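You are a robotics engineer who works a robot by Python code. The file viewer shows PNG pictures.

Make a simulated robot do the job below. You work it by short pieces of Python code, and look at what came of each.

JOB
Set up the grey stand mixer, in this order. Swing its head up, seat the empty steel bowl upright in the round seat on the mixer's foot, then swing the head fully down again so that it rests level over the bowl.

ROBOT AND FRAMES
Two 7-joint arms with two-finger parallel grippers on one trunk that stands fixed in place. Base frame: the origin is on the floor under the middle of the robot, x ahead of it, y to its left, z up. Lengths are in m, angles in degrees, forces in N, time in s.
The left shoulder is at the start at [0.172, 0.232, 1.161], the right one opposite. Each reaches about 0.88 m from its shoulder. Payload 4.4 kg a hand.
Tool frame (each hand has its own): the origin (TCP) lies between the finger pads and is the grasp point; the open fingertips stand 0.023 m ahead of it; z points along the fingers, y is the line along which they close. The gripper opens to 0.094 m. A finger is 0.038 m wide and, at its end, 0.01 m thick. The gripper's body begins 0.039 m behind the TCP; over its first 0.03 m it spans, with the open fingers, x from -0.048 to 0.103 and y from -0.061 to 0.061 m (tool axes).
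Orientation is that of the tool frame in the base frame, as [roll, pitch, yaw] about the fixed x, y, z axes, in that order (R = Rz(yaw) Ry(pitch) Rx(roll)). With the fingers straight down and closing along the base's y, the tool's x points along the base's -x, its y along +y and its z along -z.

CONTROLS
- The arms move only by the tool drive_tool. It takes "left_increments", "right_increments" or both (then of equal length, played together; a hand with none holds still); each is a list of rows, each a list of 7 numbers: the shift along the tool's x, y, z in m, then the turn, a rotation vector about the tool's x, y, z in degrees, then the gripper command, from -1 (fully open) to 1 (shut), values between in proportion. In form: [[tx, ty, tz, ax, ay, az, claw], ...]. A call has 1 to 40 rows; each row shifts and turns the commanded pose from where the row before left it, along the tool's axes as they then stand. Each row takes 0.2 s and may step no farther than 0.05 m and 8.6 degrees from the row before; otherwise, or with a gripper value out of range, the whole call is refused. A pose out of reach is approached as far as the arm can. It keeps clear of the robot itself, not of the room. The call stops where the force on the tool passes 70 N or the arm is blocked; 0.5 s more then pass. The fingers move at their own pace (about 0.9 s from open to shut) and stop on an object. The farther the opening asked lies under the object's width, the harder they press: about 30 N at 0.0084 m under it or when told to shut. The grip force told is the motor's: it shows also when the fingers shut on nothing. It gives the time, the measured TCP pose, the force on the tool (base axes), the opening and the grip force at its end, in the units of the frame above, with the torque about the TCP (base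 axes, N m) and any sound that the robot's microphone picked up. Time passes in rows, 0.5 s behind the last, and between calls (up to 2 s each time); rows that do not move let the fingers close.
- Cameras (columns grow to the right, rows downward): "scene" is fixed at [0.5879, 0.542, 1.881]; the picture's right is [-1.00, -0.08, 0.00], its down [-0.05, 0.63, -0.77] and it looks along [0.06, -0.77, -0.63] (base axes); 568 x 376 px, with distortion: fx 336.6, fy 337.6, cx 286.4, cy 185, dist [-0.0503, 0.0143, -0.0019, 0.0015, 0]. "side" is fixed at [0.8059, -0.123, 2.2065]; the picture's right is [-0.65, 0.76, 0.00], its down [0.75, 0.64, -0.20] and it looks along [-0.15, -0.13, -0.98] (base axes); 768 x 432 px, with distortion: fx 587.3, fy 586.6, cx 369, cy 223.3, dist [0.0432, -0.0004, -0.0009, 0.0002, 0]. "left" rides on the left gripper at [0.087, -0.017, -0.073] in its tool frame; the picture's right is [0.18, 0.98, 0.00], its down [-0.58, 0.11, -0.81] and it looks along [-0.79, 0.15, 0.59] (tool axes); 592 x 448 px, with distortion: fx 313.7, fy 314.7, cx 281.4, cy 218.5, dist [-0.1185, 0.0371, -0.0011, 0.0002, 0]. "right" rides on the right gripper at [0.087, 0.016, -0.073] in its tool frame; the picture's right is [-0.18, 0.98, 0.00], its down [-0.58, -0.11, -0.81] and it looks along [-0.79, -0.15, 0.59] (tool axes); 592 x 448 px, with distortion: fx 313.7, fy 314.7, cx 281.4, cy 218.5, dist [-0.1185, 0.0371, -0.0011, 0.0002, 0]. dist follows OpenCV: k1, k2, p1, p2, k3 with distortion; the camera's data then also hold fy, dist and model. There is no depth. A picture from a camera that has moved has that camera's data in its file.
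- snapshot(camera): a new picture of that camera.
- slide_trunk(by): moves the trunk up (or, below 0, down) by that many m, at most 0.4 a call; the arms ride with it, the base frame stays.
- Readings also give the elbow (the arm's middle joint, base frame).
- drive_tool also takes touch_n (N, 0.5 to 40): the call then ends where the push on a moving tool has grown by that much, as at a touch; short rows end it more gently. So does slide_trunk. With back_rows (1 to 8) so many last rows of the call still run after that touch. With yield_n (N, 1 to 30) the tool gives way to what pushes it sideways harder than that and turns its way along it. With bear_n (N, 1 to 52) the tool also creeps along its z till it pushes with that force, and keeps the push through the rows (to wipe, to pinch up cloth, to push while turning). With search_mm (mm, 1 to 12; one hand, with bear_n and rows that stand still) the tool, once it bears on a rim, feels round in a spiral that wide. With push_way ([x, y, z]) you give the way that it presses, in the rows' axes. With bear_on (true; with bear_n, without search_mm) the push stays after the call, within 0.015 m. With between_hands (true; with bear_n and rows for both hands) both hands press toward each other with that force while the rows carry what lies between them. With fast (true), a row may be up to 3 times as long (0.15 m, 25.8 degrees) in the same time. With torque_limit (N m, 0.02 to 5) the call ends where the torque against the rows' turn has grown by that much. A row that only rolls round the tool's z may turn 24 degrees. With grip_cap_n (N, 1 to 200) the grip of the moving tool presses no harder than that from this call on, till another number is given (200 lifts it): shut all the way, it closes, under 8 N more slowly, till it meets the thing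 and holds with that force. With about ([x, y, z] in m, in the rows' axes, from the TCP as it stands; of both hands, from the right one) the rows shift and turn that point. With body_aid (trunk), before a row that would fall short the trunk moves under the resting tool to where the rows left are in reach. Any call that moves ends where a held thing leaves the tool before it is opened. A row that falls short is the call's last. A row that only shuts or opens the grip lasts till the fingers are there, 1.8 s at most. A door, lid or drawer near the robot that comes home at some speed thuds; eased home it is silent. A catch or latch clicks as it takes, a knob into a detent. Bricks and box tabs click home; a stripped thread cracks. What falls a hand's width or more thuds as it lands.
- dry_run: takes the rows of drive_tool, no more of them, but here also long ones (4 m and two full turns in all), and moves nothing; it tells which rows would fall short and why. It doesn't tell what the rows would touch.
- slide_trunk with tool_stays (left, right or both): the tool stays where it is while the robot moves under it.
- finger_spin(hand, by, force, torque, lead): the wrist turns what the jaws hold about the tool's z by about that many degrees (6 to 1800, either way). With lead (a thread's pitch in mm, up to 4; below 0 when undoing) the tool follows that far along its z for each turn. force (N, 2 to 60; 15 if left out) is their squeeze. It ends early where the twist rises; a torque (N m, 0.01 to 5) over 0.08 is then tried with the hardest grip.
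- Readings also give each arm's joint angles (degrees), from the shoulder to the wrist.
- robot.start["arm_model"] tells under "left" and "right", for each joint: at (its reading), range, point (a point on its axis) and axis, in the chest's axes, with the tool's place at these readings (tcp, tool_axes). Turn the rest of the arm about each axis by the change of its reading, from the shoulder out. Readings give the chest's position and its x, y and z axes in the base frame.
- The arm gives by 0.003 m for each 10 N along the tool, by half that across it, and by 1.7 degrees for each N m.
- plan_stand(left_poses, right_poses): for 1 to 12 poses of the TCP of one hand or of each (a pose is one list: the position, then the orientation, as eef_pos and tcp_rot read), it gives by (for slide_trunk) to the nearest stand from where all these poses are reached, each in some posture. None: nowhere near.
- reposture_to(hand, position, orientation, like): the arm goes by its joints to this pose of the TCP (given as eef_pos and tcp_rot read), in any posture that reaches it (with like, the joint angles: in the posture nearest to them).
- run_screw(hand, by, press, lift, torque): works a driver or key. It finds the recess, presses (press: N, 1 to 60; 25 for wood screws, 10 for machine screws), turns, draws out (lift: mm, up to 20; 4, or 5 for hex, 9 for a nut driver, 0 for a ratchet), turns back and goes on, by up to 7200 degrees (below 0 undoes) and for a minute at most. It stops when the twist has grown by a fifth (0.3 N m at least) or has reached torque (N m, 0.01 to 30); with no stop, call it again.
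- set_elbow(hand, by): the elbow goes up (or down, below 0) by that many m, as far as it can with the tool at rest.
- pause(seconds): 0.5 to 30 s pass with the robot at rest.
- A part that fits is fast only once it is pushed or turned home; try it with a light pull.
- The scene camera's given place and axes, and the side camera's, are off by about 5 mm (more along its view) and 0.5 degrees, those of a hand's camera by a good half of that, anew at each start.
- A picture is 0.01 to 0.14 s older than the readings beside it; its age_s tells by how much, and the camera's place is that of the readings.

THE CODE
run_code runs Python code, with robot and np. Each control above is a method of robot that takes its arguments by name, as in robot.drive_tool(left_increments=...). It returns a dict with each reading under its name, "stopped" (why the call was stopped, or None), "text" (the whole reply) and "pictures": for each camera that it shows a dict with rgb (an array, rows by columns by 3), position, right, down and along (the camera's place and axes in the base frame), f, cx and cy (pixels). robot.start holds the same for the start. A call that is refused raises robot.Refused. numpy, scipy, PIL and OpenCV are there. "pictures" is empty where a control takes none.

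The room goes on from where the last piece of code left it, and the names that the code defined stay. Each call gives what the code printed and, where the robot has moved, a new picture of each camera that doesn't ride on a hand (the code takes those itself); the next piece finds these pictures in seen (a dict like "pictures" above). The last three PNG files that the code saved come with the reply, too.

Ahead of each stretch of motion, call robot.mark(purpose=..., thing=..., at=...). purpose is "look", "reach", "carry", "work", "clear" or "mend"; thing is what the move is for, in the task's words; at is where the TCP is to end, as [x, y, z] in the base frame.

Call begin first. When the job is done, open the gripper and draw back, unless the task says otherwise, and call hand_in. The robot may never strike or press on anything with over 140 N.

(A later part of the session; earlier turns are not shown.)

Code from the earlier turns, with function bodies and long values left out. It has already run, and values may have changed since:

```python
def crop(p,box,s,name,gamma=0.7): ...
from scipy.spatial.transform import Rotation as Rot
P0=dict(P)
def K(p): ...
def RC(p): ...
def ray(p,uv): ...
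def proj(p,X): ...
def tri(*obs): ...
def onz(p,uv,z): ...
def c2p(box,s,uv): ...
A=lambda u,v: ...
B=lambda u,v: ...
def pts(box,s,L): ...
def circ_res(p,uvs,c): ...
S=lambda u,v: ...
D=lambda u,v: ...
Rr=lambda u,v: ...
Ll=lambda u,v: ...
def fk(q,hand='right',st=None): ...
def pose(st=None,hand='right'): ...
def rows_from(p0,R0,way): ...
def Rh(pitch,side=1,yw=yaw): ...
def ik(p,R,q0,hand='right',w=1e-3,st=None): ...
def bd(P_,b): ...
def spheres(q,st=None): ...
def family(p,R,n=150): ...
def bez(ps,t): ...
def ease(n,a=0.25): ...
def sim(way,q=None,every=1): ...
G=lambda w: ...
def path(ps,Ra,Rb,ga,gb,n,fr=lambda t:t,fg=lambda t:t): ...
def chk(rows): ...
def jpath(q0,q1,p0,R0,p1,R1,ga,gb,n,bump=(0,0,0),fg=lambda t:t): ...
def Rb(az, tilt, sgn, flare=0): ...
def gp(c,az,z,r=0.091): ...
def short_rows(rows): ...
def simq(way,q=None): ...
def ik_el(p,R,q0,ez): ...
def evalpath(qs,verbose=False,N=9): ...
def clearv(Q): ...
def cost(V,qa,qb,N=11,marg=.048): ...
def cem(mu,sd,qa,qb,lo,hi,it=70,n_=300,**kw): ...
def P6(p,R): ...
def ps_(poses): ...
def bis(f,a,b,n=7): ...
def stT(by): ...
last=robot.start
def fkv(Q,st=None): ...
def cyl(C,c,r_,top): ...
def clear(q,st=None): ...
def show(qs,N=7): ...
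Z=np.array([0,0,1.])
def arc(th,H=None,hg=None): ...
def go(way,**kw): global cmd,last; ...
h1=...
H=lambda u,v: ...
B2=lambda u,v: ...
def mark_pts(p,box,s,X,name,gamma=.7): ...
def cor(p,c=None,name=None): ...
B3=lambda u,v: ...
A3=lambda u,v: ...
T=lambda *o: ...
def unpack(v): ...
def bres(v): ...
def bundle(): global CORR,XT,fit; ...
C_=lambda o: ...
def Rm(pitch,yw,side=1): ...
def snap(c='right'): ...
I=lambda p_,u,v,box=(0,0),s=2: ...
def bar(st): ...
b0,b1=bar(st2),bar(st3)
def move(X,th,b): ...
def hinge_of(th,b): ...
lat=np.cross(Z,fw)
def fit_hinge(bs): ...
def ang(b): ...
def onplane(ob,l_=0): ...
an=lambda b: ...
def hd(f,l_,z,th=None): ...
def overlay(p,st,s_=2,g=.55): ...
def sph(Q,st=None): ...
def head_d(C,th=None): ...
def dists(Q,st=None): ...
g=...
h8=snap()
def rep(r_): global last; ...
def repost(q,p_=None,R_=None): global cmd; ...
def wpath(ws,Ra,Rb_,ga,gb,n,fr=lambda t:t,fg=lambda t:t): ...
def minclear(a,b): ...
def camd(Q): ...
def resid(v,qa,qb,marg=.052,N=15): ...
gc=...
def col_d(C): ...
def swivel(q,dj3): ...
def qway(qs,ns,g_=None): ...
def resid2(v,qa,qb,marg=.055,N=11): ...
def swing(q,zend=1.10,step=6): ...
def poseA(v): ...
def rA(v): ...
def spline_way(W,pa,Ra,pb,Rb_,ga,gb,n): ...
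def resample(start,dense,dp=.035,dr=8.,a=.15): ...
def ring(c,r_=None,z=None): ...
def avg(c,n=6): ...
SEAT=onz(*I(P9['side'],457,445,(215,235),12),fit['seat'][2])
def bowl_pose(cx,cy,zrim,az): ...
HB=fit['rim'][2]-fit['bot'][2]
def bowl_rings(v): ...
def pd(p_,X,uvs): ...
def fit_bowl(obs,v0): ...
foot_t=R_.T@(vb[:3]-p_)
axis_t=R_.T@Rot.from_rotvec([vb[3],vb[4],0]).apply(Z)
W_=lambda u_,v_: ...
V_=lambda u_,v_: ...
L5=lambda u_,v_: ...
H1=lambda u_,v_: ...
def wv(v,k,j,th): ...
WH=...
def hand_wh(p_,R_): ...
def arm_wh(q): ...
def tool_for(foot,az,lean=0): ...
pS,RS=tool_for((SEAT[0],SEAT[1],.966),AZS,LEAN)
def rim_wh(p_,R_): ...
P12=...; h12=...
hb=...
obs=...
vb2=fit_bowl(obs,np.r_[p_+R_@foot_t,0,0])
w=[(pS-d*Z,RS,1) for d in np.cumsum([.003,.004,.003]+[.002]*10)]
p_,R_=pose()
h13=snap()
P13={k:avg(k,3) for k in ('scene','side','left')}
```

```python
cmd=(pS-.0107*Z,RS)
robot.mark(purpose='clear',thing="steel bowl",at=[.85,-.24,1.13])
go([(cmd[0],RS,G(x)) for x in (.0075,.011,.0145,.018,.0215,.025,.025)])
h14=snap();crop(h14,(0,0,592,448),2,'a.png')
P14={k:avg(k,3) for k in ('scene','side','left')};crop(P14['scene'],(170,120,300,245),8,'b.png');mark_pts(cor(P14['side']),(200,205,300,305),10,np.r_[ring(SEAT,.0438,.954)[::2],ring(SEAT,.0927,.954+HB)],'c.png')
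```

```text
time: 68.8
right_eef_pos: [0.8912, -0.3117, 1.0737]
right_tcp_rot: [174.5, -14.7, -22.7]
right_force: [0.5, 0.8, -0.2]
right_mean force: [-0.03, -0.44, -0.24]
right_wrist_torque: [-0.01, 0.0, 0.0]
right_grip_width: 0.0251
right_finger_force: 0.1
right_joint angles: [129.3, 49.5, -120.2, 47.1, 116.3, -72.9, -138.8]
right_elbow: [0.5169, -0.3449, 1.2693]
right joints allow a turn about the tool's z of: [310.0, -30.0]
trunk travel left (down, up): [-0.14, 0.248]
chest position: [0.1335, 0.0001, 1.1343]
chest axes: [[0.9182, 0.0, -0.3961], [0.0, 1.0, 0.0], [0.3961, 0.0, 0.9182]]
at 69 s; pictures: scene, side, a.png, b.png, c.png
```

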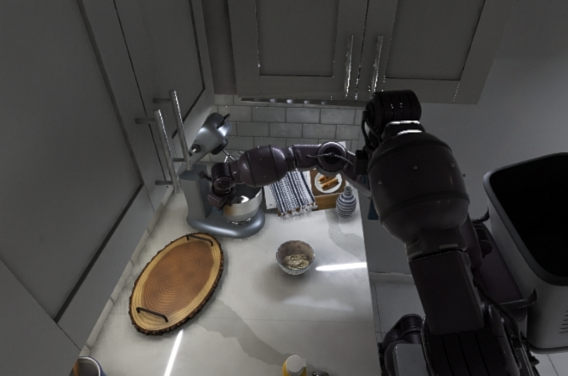

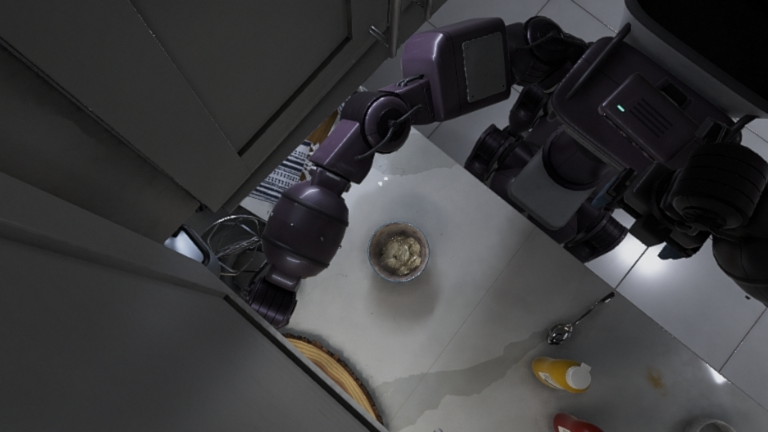

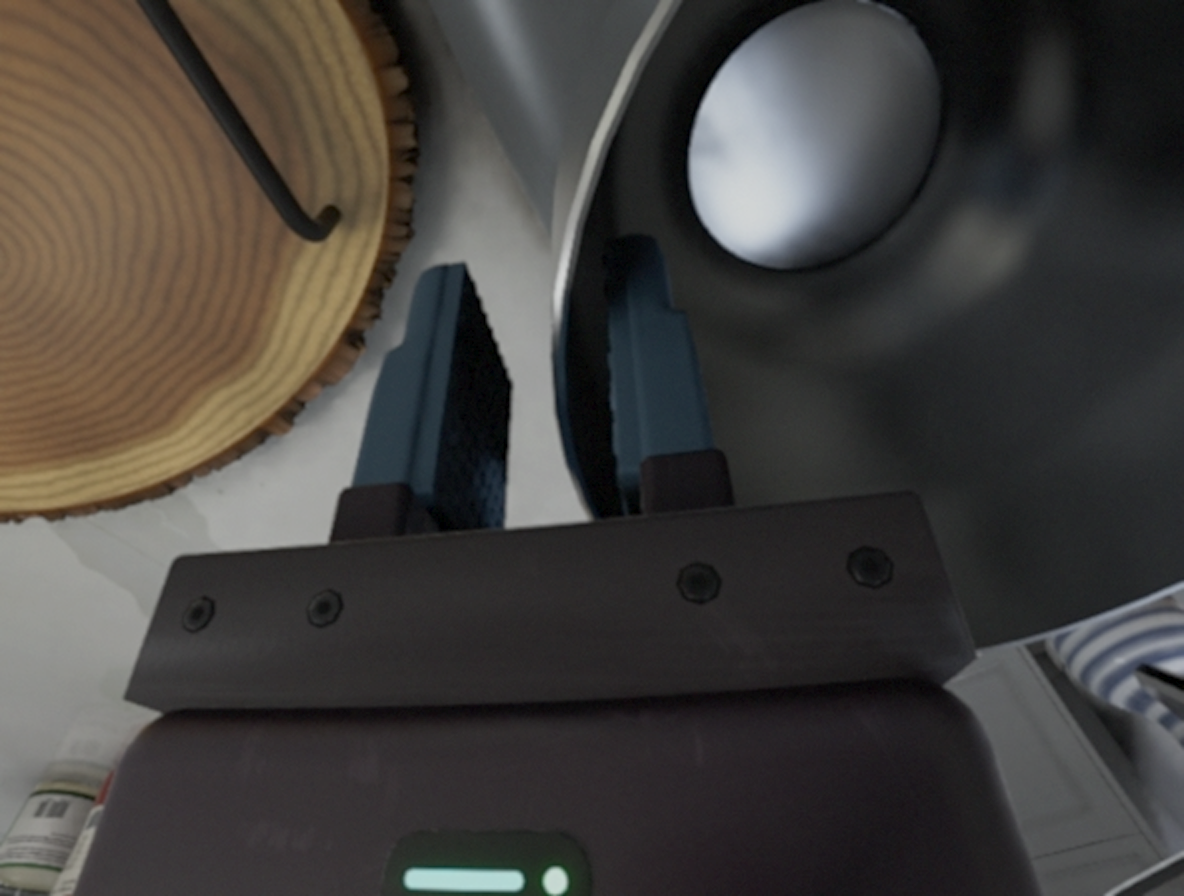

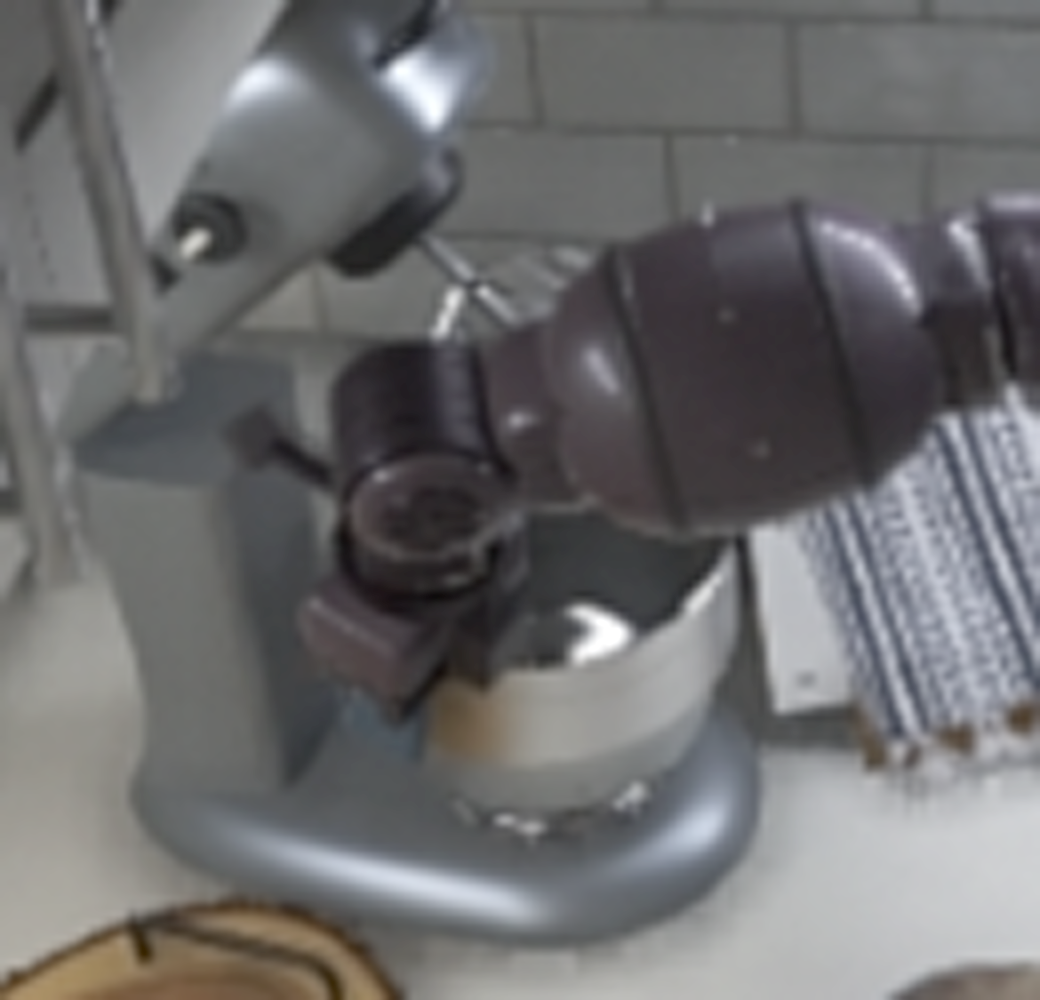

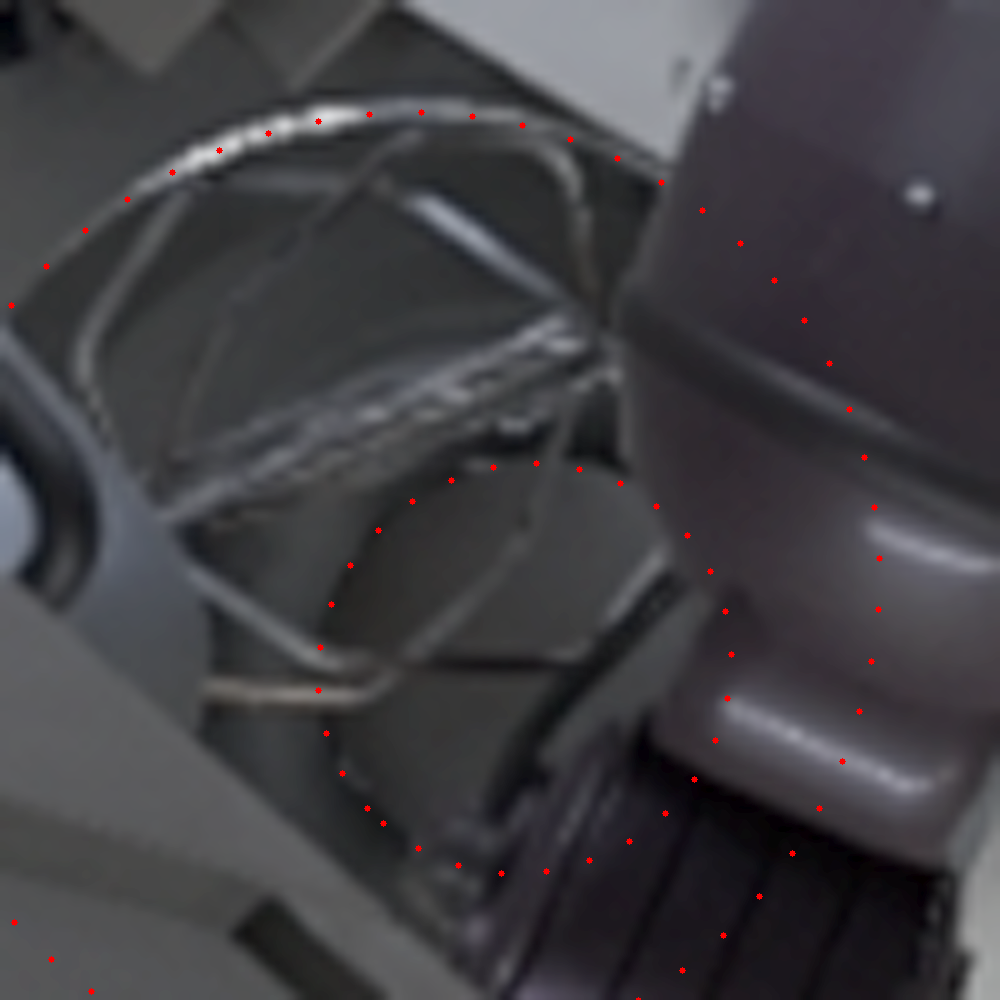

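```python
hb=pts((0,0),2,[(790,8),(718,72),(688,155),(702,222),(745,260),(795,268),(855,251),(915,196),(941,115),(930,50),(895,10)])
obs=[(h14,'bot',hb,1),(h14,'rim',pts((0,0),2,[(990,651),(1060,633),(1180,587)]),2),
(P14['side'],'bot',pts((200,205),10,[(535,458),(445,478),(370,535),(325,620),(320,720),(365,805),(620,478)]),.6),
(P14['side'],'rim',pts((200,205),10,[(130,187),(220,141),(320,109),(420,100),(520,113),(640,157)]),.6),
(P14['scene'],'rim',pts((170,120),8,[(520,674),(610,660),(690,607),(732,545)]),.8)]
vb3=fit_bowl(obs,np.r_[SEAT[:2],.954,0,0]);BC=vb3[:2];ZR=vb3[2]+HB;print(ZR)
def fing(w_): return np.array([(x,s*(w_/2+t),z) for s in (-1,1) for x in (-.019,0,.019) for z in np.linspace(-.03,.023,12) for t in (0,.01)])
def wall_d(X):
    r_=np.linalg.norm(X[:,:2]-BC,axis=1);dz=X[:,2]-ZR;mid=.091+.11*np.minimum(0,dz)
    return np.hypot(np.maximum(0,np.abs(r_-mid)-.0025),np.maximum(0,dz)).min()
def allc(p_,R_,q,w_): return np.array([wall_d(p_+np.r_[fing(w_),g]@R_.T),hand_wh(p_,R_),arm_wh(q),head_d(p_+gc@R_.T)[0].min(),col_d(p_+gc@R_.T).min()])
cmd=pose();pc,Rc=cmd;qa=np.array(last['right_joint angles']);print(allc(pc,Rc,qa,.025))
rad=np.r_[pc[:2]-BC,0];rad/=np.linalg.norm(rad)
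def lift(t,dr,daz,lean,tilt,dz=.046):
    Rz=Rot.from_euler('z',daz*t,degrees=True).as_matrix();c=np.r_[BC,0];tr=min(1,t*2.5)
    return c+Rz@(pc-c+dr*tr*rad)+dz*t*Z,Rz@Rot.from_rotvec(np.radians(lean*t)*np.cross(Z,rad)).as_matrix()@Rc@Rot.from_euler('y',tilt*t,degrees=True).as_matrix(),G(.025+.007*tr)
for pars in [(0,0,0,0),(0,0,8,8),(0.001,0,12,8),(0.002,4,12,8),(0.002,0,15,12),(0,0,15,5)]:
    w=[lift(t,*pars) for t in np.linspace(0,1,9)[1:]];Q=simq(w)
    print(pars,np.min([allc(x[0],x[1],q,(1-x[2])*.047) for x,q in zip(w,Q)][1:],0),'tip over rim',((w[-1][0]+fing(.032)@w[-1][1].T)[72:,2].min()-ZR).round(4))
Hup=(tri(I(h8,545,85),W_(337,495))[0]+tri(I(h8,583,315),W_(200,345))[0])/2;print('handle now',Hup,arc(42.7))
```

```text
bowl [ 0.8553 -0.3973  0.956 ] [-0.103  -0.9881] 0.46384571782086653
1.0896490969927508
[0.0028 0.0212 0.006  0.027  0.0333]
(0, 0, 0, 0) [ 0.0066  0.0068  0.0097 -0.0054  0.0439] tip over rim 0.0046
(0, 0, 8, 8) [0.0066 0.0141 0.015  0.0124 0.0481] tip over rim 0.0059
(0.001, 0, 12, 8) [0.006  0.0175 0.017  0.0166 0.0482] tip over rim 0.0075
(0.002, 4, 12, 8) [0.0055 0.0159 0.0177 0.0203 0.0486] tip over rim 0.0075
(0.002, 0, 15, 12) [0.0053 0.0193 0.0196 0.0202 0.0502] tip over rim 0.0083
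(0, 0, 15, 5) [0.0055 0.0181 0.0173 0.0164 0.047 ] tip over rim 0.0092
handle now [ 0.8589 -0.3987  1.3683] [ 0.8669 -0.4     1.3708]
at 69 s; pictures: none, as the robot has not moved
```

```python
def plane(o1,o2):
    o,d1=ray(*o1);_,d2=ray(*o2);n_=np.cross(d1,d2);return o,n_/np.linalg.norm(n_)
def barpt(obs):
    A_=[];b_=[]
    for ob in obs:
        o,d=ray(*ob);n_=np.cross(d,lat);n_/=np.linalg.norm(n_);A_.append(n_);b_.append(n_@o)
    A_.append(lat);b_.append(lat@b0);return np.linalg.lstsq(np.array(A_),np.array(b_),rcond=None)[0]
print('bar up',barpt([I(h8,572,200),W_(272,412)]),'bar down',barpt([I(h1,553,140),C_(B2(735,612))]))
Hup=np.array([.8665,-.4005,1.3725])
R3=Rm(10,-7.5,-1);p3=Hup-.012*R3[:,2];pre3=p3-.055*R3[:,2]
d1=[lift(t,0.001,1,13,10,.048) for t in np.linspace(0,1,21)[1:]]
pa,Ra,ga=d1[-1]
d2=path([pa,pa+[-.015,.04,.04],(.79,-.20,1.20),(.75,-.31,1.34),(.765,-.39,1.35),pre3],Ra,R3,ga,G(.03),100,fr=lambda t:t/.9)
w=resample(cmd,d1,dp=.01,dr=4,a=.1)+resample((pa,Ra),d2,dp=.025,dr=7.5,a=.2)
Q=simq(w)
for x,q in zip(w,Q):
    d=dists(q[None])[0];d.pop('whisk');k=min(d,key=lambda k:d[k][0]);print(x[0].round(3),np.round(q),fk(q)[2][3].round(2),allc(x[0],x[1],q,(1-x[2])*.047)[:4].round(3),(np.linalg.norm((x[0]+gc@x[1].T)[:,None]-WH,axis=2).min()).round(3),k,d[k][0].round(3))
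wc=[(p3,R3,1)]
for t in np.linspace(42.7,0,8):
    R_=Rm(10*t/42.7,-7.5,-1);wc.append((arc(t)-.012*R_[:,2],R_,1))
for q in simq(wc,Q[-1]):
    d=dists(q[None])[0];d.pop('whisk');d.pop('head');print(np.round(q),fk(q)[2][3],{k:round(v[0],3) for k,v in d.items() if v[0]<.08})
chk(rows_from(*cmd,w));chk(rows_from(*cmd,(w+wc)[:40]))
```

```text
bar up [ 0.8572 -0.3987  1.37  ] bar down [ 0.7578 -0.3856  1.1775]
[ 0.891 -0.311  1.083] [ 131.   49. -122.   49.  114.  -73. -138.] [ 0.52 -0.34  1.27] [0.005 0.018 0.016 0.021] 0.057 head 0.022
[ 0.891 -0.311  1.093] [ 132.   49. -123.   49.  112.  -73. -137.] [ 0.52 -0.34  1.28] [0.009 0.018 0.026 0.019] 0.061 head 0.019
[ 0.891 -0.31   1.102] [ 134.   49. -125.   51.  110.  -73. -136.] [ 0.52 -0.33  1.29] [0.01  0.019 0.031 0.019] 0.063 head 0.018
[ 0.89  -0.31   1.112] [ 135.   48. -126.   52.  107.  -73. -136.] [ 0.51 -0.33  1.3 ] [0.01  0.02  0.037 0.021] 0.066 head 0.019
[ 0.89  -0.31   1.122] [ 136.   48. -127.   53.  105.  -73. -135.] [ 0.51 -0.33  1.3 ] [0.007 0.017 0.043 0.022] 0.07 head 0.021
[ 0.889 -0.307  1.125] [ 137.   49. -127.   54.  105.  -72. -133.] [ 0.51 -0.33  1.31] [0.011 0.017 0.044 0.021] 0.069 head 0.021
[ 0.886 -0.301  1.131] [ 139.   50. -127.   57.  105.  -70. -129.] [ 0.5  -0.34  1.32] [0.018 0.018 0.047 0.022] 0.063 head 0.021
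[ 0.879 -0.292  1.139] [ 141.   52. -127.   63.  104.  -66. -123.] [ 0.49 -0.35  1.33] [0.023 0.019 0.054 0.022] 0.056 head 0.021
[ 0.868 -0.281  1.152] [ 144.   56. -127.   69.  102.  -61. -115.] [ 0.48 -0.37  1.34] [0.033 0.021 0.065 0.024] 0.052 head 0.022
[ 0.856 -0.272  1.166] [ 147.   59. -128.   76.   99.  -57. -106.] [ 0.46 -0.38  1.36] [0.046 0.029 0.078 0.025] 0.057 light 0.019
[ 0.843 -0.266  1.181] [ 150.   62. -128.   82.   95.  -53.  -97.] [ 0.44 -0.4   1.37] [0.062 0.043 0.086 0.032] 0.062 light 0.007
[ 0.83  -0.264  1.198] [ 153.   65. -129.   87.   91.  -49.  -88.] [ 0.42 -0.41  1.38] [0.079 0.048 0.094 0.038] 0.068 light -0.002
[ 0.817 -0.265  1.216] [ 156.   68. -130.   92.   85.  -46.  -79.] [ 0.4  -0.43  1.38] [0.096 0.052 0.102 0.051] 0.078 light -0.008
[ 0.806 -0.27   1.235] [ 159.   71. -131.   96.   79.  -44.  -70.] [ 0.39 -0.45  1.39] [0.113 0.059 0.111 0.072] 0.09 light -0.008
[ 0.795 -0.279  1.254] [ 161.   75. -131.   99.   72.  -42.  -61.] [ 0.37 -0.46  1.38] [0.13  0.069 0.119 0.093] 0.104 rcab -0.0
[ 0.787 -0.29   1.272] [ 162.   79. -130.  102.   65.  -41.  -53.] [ 0.35 -0.48  1.38] [0.147 0.078 0.127 0.111] 0.118 rcab 0.006
[ 0.78  -0.304  1.29 ] [ 163.   82. -129.  104.   57.  -41.  -45.] [ 0.34 -0.5   1.37] [0.165 0.087 0.133 0.124] 0.131 rcab 0.015
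[ 0.775 -0.319  1.306] [ 162.   85. -127.  105.   50.  -40.  -37.] [ 0.33 -0.51  1.36] [0.181 0.093 0.138 0.134] 0.138 light 0.022
[ 0.773 -0.334  1.321] [ 161.   88. -124.  105.   42.  -40.  -28.] [ 0.32 -0.52  1.34] [0.19  0.095 0.141 0.143] 0.142 light 0.028
[ 0.773 -0.35   1.333] [ 158.   90. -122.  105.   34.  -40.  -19.] [ 0.32 -0.53  1.33] [0.197 0.096 0.141 0.148] 0.143 light 0.035
[ 0.776 -0.364  1.343] [ 155.   92. -119.  105.   25.  -40.   -9.] [ 0.32 -0.54  1.32] [0.203 0.094 0.138 0.146] 0.14 light 0.038
[ 0.78  -0.376  1.35 ] [ 152.   92. -116.  104.   17.  -42.    2.] [ 0.32 -0.54  1.32] [0.208 0.092 0.132 0.141] 0.135 light 0.034
[ 0.785 -0.383  1.354] [ 149.   92. -114.  103.   11.  -44.   10.] [ 0.33 -0.54  1.31] [0.21  0.09  0.126 0.135] 0.128 light 0.033
[ 0.795 -0.391  1.359] [ 149.   91. -114.  101.   10.  -42.   11.] [ 0.33 -0.54  1.31] [0.213 0.089 0.123 0.126] 0.128 light 0.029
[ 0.801 -0.392  1.361] [ 148.   90. -114.   99.   10.  -41.   11.] [ 0.34 -0.53  1.32] [0.215 0.088 0.12  0.12 ] 0.127 light 0.027
[ 145.   83. -114.   86.   10.  -35.   14.] [ 0.3744 -0.5058  1.3244] {'rcab': np.float64(0.025), 'light': np.float64(0.017), 'bcab': np.float64(0.04)}
[ 145.   83. -113.   86.   10.  -35.   14.] [ 0.3749 -0.5058  1.3238] {'rcab': np.float64(0.027), 'light': np.float64(0.019), 'bcab': np.float64(0.041)}
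[ 146.   86. -114.   93.   10.  -38.   13.] [ 0.3577 -0.5208  1.3179] {'rcab': np.float64(0.047), 'light': np.float64(0.039), 'bcab': np.float64(0.069)}
[ 146.   90. -115.  100.    9.  -41.   13.] [ 0.3432 -0.5333  1.3104] {'rcab': np.float64(0.069), 'light': np.float64(0.061)}
[ 145.   92. -115.  105.    8.  -44.   14.] [ 0.3315 -0.5435  1.3022] {'rcab': np.float64(0.078)}
[ 144.   94. -116.  110.    7.  -46.   15.] [ 0.3227 -0.5513  1.2941] {}
[ 142.   96. -117.  113.    5.  -48.   17.] [ 0.317  -0.5569  1.2867] {}
[ 140.   96. -118.  116.    2.  -50.   19.] [ 0.315  -0.5604  1.2801] {}
[ 137.   96. -119.  118.   -1.  -52.   22.] [ 0.3169 -0.5618  1.2745] {}
25 max step 0.023 7.4 every row is in reach
34 max step 0.055 7.4 every row is in reach
at 69 s; pictures: scene, side
```

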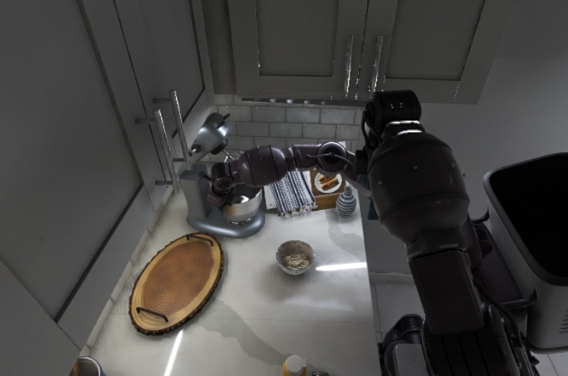

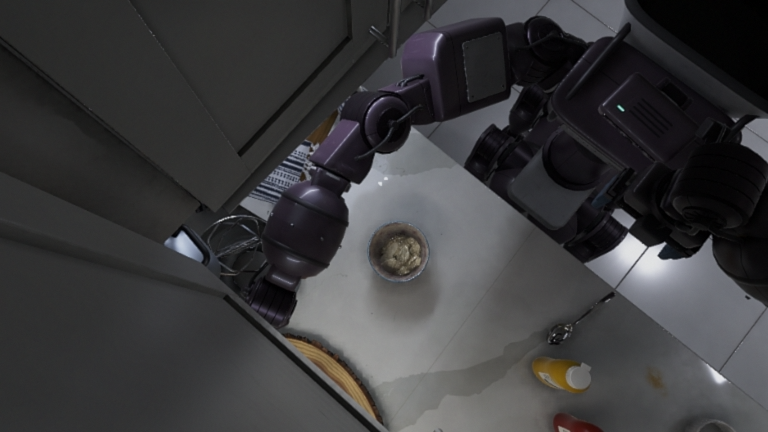

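```python
Hup=barpt([I(h8,572,200),W_(272,412)]);p3=Hup-.011*R3[:,2];pre3=p3-.055*R3[:,2]
d2=path([pa,pa+[-.015,.045,.04],(.79,-.20,1.20),(.745,-.31,1.34),(.76,-.39,1.35),pre3],Ra,R3,ga,G(.03),100,fr=lambda t:t/.9)
k=int(np.argmin([abs(x[0][2]-1.152) for x in d2]))
wa=resample(cmd,d1+d2[:k+1],dp=.011,dr=5,a=.15);wb=resample(d2[k][:2],d2[k+1:],dp=.025,dr=7.5,a=.2)
Qa=simq(wa);ca=np.min([allc(x[0],x[1],q,(1-x[2])*.047) for x,q in zip(wa,Qa)],0);print(len(wa),ca,fk(Qa[-1])[2][3])
for ez in (1.24,1.26):
    q=ik_el(*wa[-1][:2],Qa[-1],ez);Qb=simq(wb+wc,q);d=dists(Qb)[0];print(ez,arm_wh(q),min(arm_wh(x) for x in Qb[:len(wb)]),{k:round(v[:len(wb)-3].min(),3) for k,v in d.items() if v.min()<.08},d['vase'].min(),fkv(Qb)[2][:,3,2].round(2))
chk(rows_from(*cmd,wa))
if ca.min()>.003:
    robot.mark(purpose='clear',thing="steel bowl",at=[float(x) for x in wa[-1][0]])
    go(wa)
    P15={k:avg(k,3) for k in ('scene','side','left')};h15=snap();crop(h15,(0,0,592,448),2,'a.png');mark_pts(cor(P15['scene']),(170,120,300,245),8,ring(SEAT,.0927,.954+HB)[::2],'b.png')
```

```text
10 [0.004  0.0173 0.0109 0.0189 0.0405] [ 0.4747 -0.366   1.3453]
1.24 0.059606649010776724 0.06383955682892525 {'rcab': np.float64(0.045), 'light': np.float64(0.035), 'bcab': np.float64(0.103), 'head': np.float64(0.024), 'whisk': np.float64(0.028)} 0.08692024995703673 [1.24 1.24 1.25 1.25 1.25 1.25 1.25 1.25 1.25 1.25 1.25 1.24 1.24 1.23
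 1.23 1.23 1.23 1.22 1.22 1.22 1.21 1.21 1.21 1.21 1.2  1.2 ]
1.26 0.06396532005992941 0.0683063064040405 {'rcab': np.float64(0.045), 'light': np.float64(0.035), 'bcab': np.float64(0.103), 'rh': np.float64(0.079), 'head': np.float64(0.024), 'whisk': np.float64(0.028)} 0.09405650872614948 [1.26 1.26 1.27 1.27 1.27 1.27 1.27 1.27 1.27 1.27 1.27 1.26 1.26 1.25
 1.25 1.24 1.24 1.24 1.24 1.24 1.24 1.23 1.23 1.23 1.22 1.22]
10 max step 0.011 4.6 every row is in reach
time: 71.9
right_eef_pos: [0.8669, -0.2767, 1.1518]
right_tcp_rot: [179.5, -32.6, -28.4]
right_force: [-0.4, -1.2, -0.2]
right_wrist_torque: [0.04, -0.02, 0.06]
right_grip_width: 0.032
right_finger_force: 0.0
right_joint angles: [141.3, 57.2, -121.3, 69.9, 97.9, -63.9, -113.2]
right_elbow: [0.4796, -0.3755, 1.3321]
right joints allow a turn about the tool's z of: [290.0, -60.0]
trunk travel left (down, up): [-0.14, 0.248]
chest position: [0.1335, 0.0002, 1.1344]
chest axes: [[0.9183, -0.0001, -0.3958], [0.0, 1.0, -0.0001], [0.3958, 0.0001, 0.9183]]
at 72 s; pictures: scene, side, a.png, b.png
```

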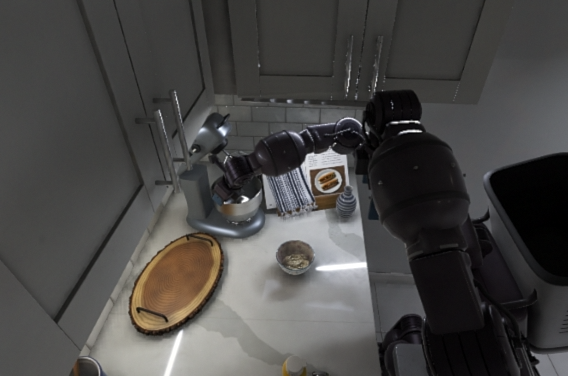

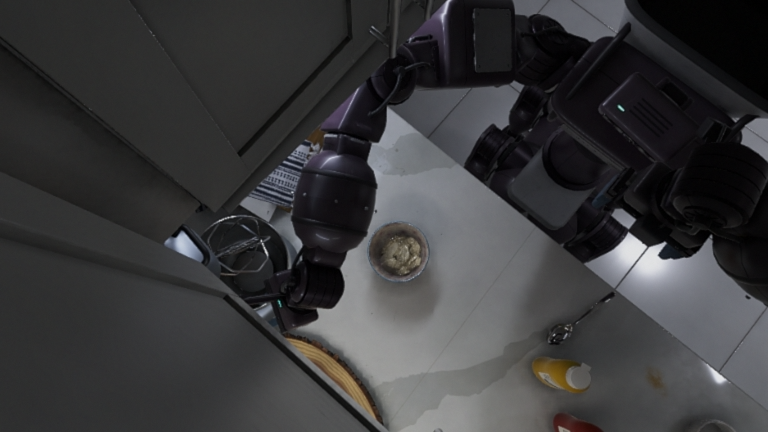

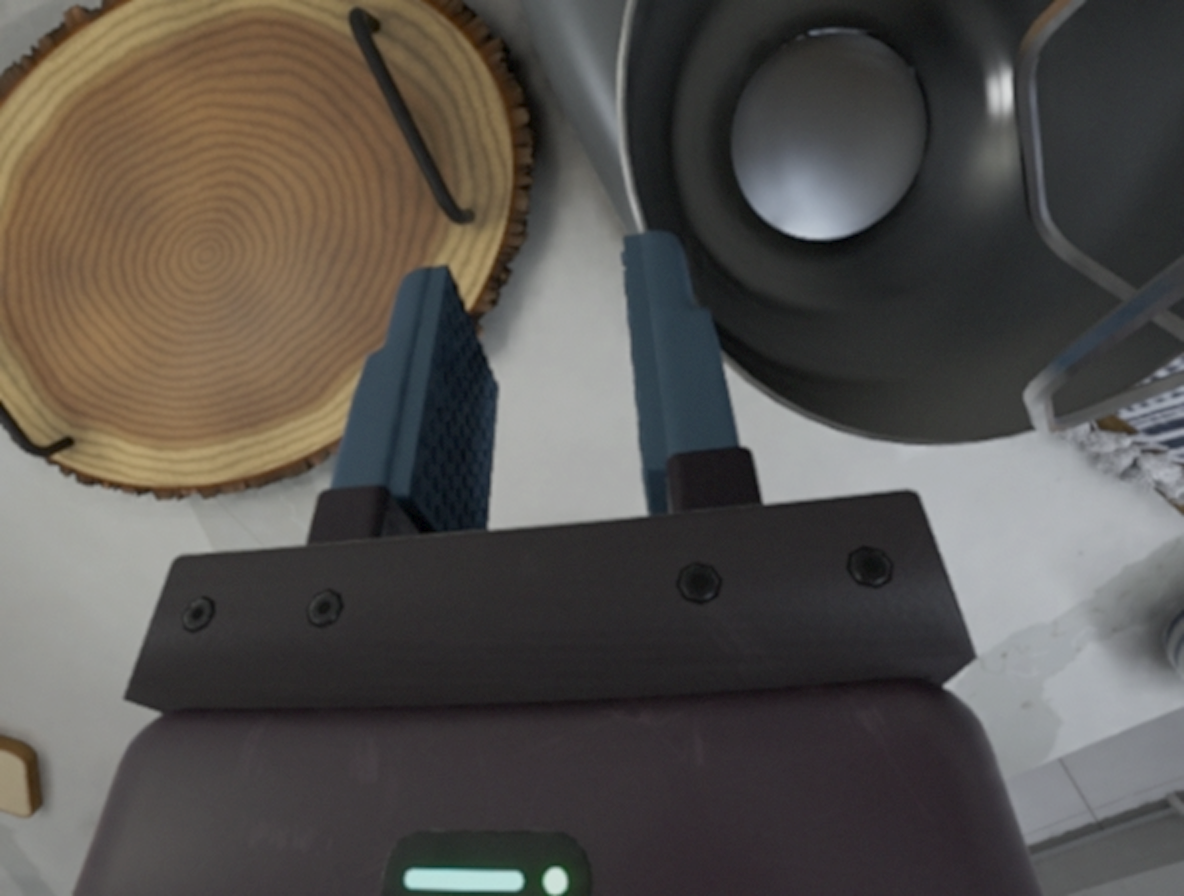

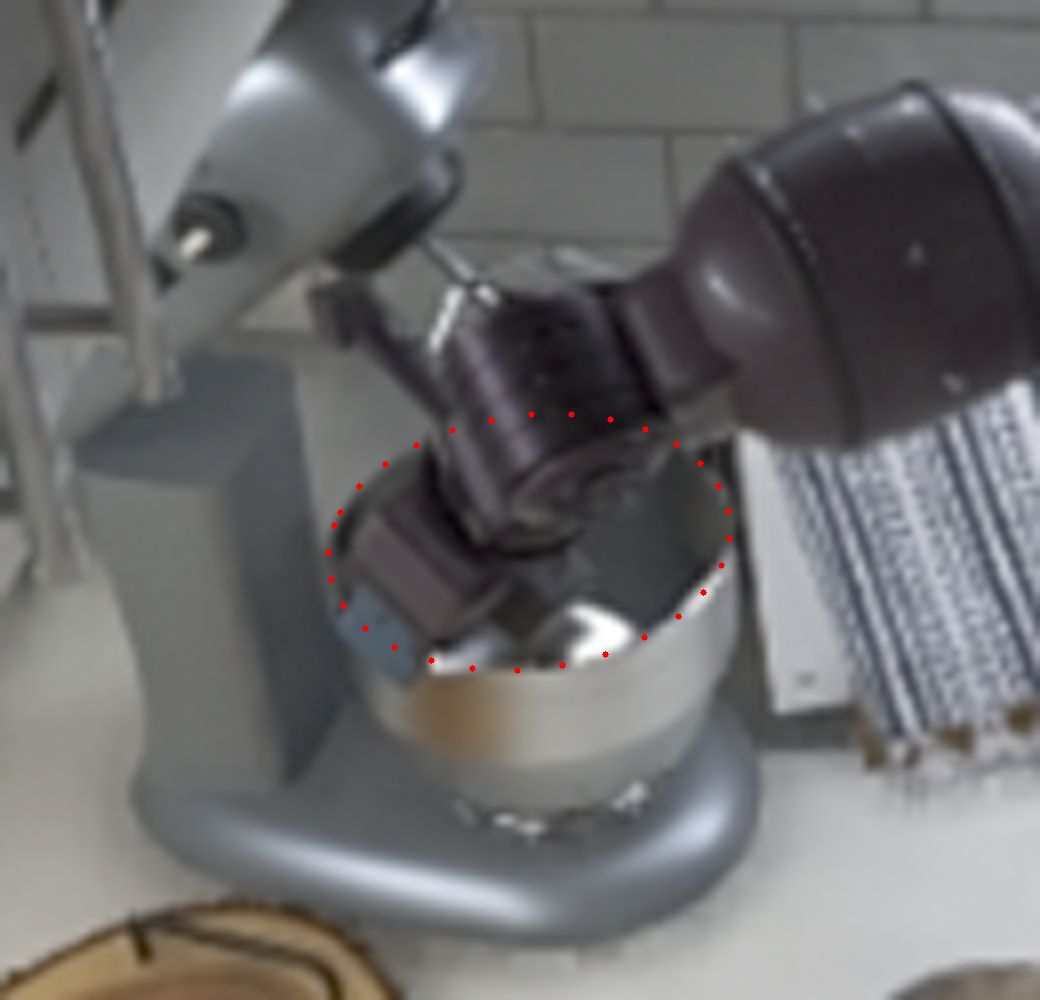

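```python
o15=[(h15,'bot',pts((0,0),2,[(835,29),(780,48),(742,95),(731,150),(750,205),(790,235),(825,240),(880,221),(915,178),(928,120),(910,65),(880,39)]),1),
(h15,'rim',pts((0,0),2,[(625,10),(616,90),(620,160),(637,228),(740,374),(810,420),(880,440),(950,444),(1020,435)]),1.5),
(P15['scene'],'rim',pts((170,120),8,[(440,667),(520,674),(610,658),(690,607),(733,540),(715,475),(328,550),(350,495),(405,450)]),.8)]
fit_bowl(o15+obs[2:4],vb3);fit_bowl(o15+obs,vb3)
mark_pts(cor(P15['side']),(190,205,300,315),9,np.r_[ring(SEAT,.0438,.954)[::2],ring(SEAT,.0927,.954+HB)[::2]],'a.png');crop(P15['left'],(0,30,200,260),4.5,'b.png')
```

```text
bowl [ 0.8554 -0.3956  0.9565] [-0.0621 -0.2797] 0.7967903764718275
bowl [ 0.8554 -0.3966  0.9558] [-0.561  -0.4176] 0.9582560817044659
at 72 s; pictures: a.png, b.png
```

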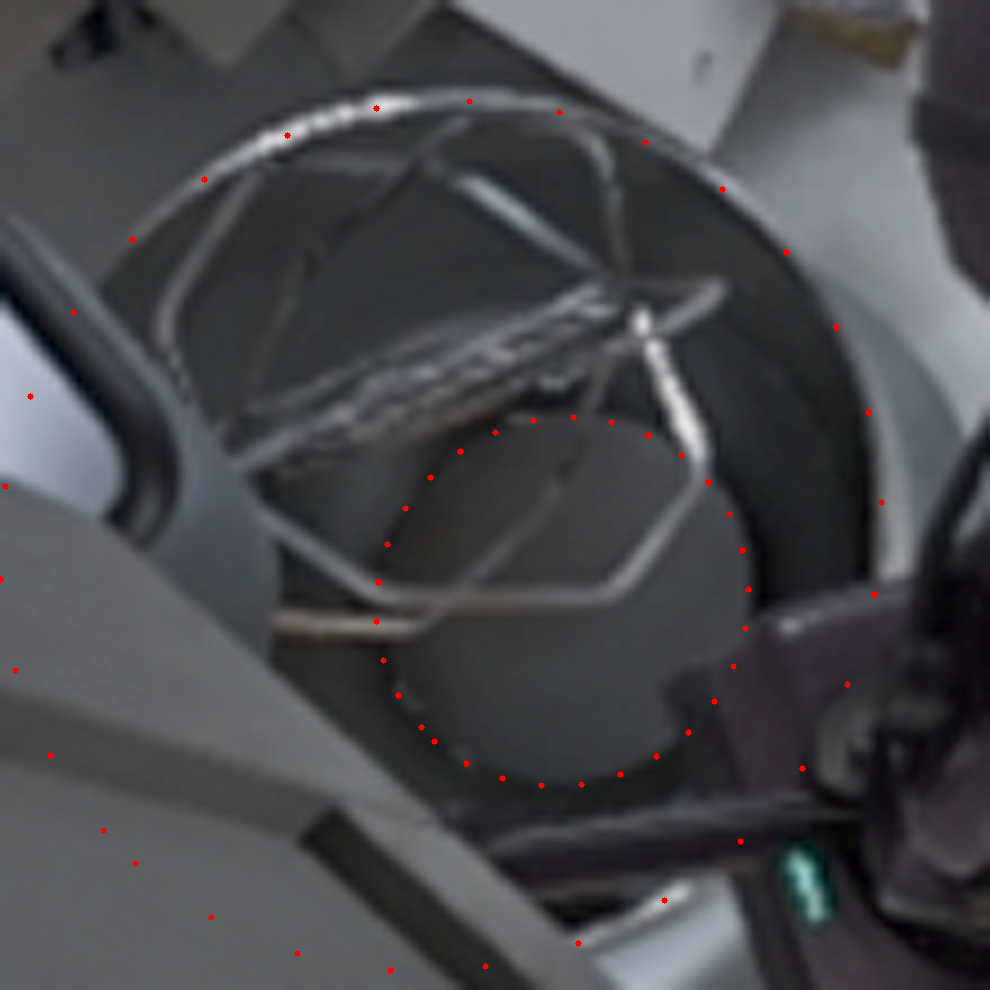

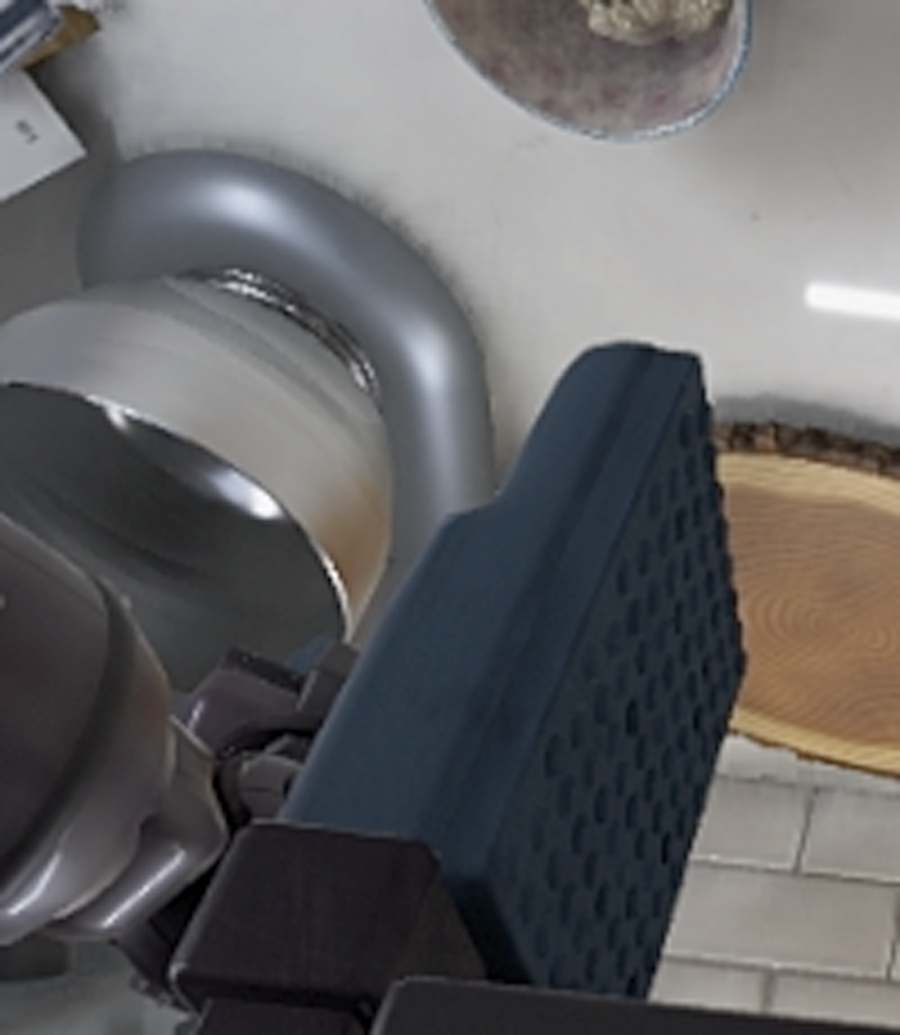

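```python
robot.mark(purpose='reach',thing="mixer's head",at=[float(x) for x in p3])
rep(robot.set_elbow(hand='right',by=float(1.255-last['right_elbow'][2])))
cmd=pose();Qb=simq(wb);d=dists(Qb)[0];print({k:round(v.min(),3) for k,v in d.items() if v.min()<.08},fkv(Qb)[2][:,3,2].max())
rows=rows_from(*cmd,wb);chk(rows)
if min(v.min() for v in d.values())>.012 and not short_rows(rows)[0]:
    go(wb);h16=snap();crop(h16,(0,0,592,448),2,'a.png');P16={k:avg(k,3) for k in ('scene','side','left')};crop(P16['side'],(150,170,330,340),6,'b.png');crop(P16['scene'],(150,70,350,250),5,'c.png');print(pre3)
```

```text
time: 73.5
right_eef_pos: [0.8671, -0.2765, 1.1519]
right_tcp_rot: [179.5, -32.6, -28.5]
right_force: [0.8, 0.9, 0.3]
right_wrist_torque: [0.0, 0.01, 0.03]
right_grip_width: 0.032
right_finger_force: 0.1
right_joint angles: [125.0, 60.8, -90.0, 70.1, 79.0, -78.6, -113.6]
right_elbow: [0.4917, -0.4096, 1.2662]
trunk travel left (down, up): [-0.14, 0.248]
chest position: [0.1336, 0.0002, 1.1343]
chest axes: [[0.9182, 0.0, -0.3962], [0.0, 1.0, -0.0001], [0.3962, 0.0001, 0.9182]]
{'rcab': np.float64(0.037), 'light': np.float64(0.029), 'rh': np.float64(0.078), 'head': np.float64(0.024), 'whisk': np.float64(0.028)} 1.2805352264488554
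17 max step 0.023 7.4 every row is in reach
time: 77.5
right_eef_pos: [0.792, -0.3892, 1.3585]
right_tcp_rot: [-80.1, -0.1, -97.8]
right_force: [0.7, -0.1, -0.4]
right_wrist_torque: [0.01, -0.03, 0.01]
right_grip_width: 0.0291
right_finger_force: 0.0
right_joint angles: [112.1, 91.2, -67.0, 100.9, 16.4, -45.3, -8.3]
right_elbow: [0.3537, -0.5538, 1.2475]
right joints allow a turn about the tool's z of: [310.0, -180.0]
trunk travel left (down, up): [-0.14, 0.248]
chest position: [0.1341, -0.0, 1.1337]
chest axes: [[0.9174, 0.0, -0.3981], [0.0, 1.0, 0.0001], [0.3981, -0.0001, 0.9174]]
[ 0.7927 -0.3902  1.3585]
at 78 s; pictures: scene, side, a.png, b.png, c.png
```

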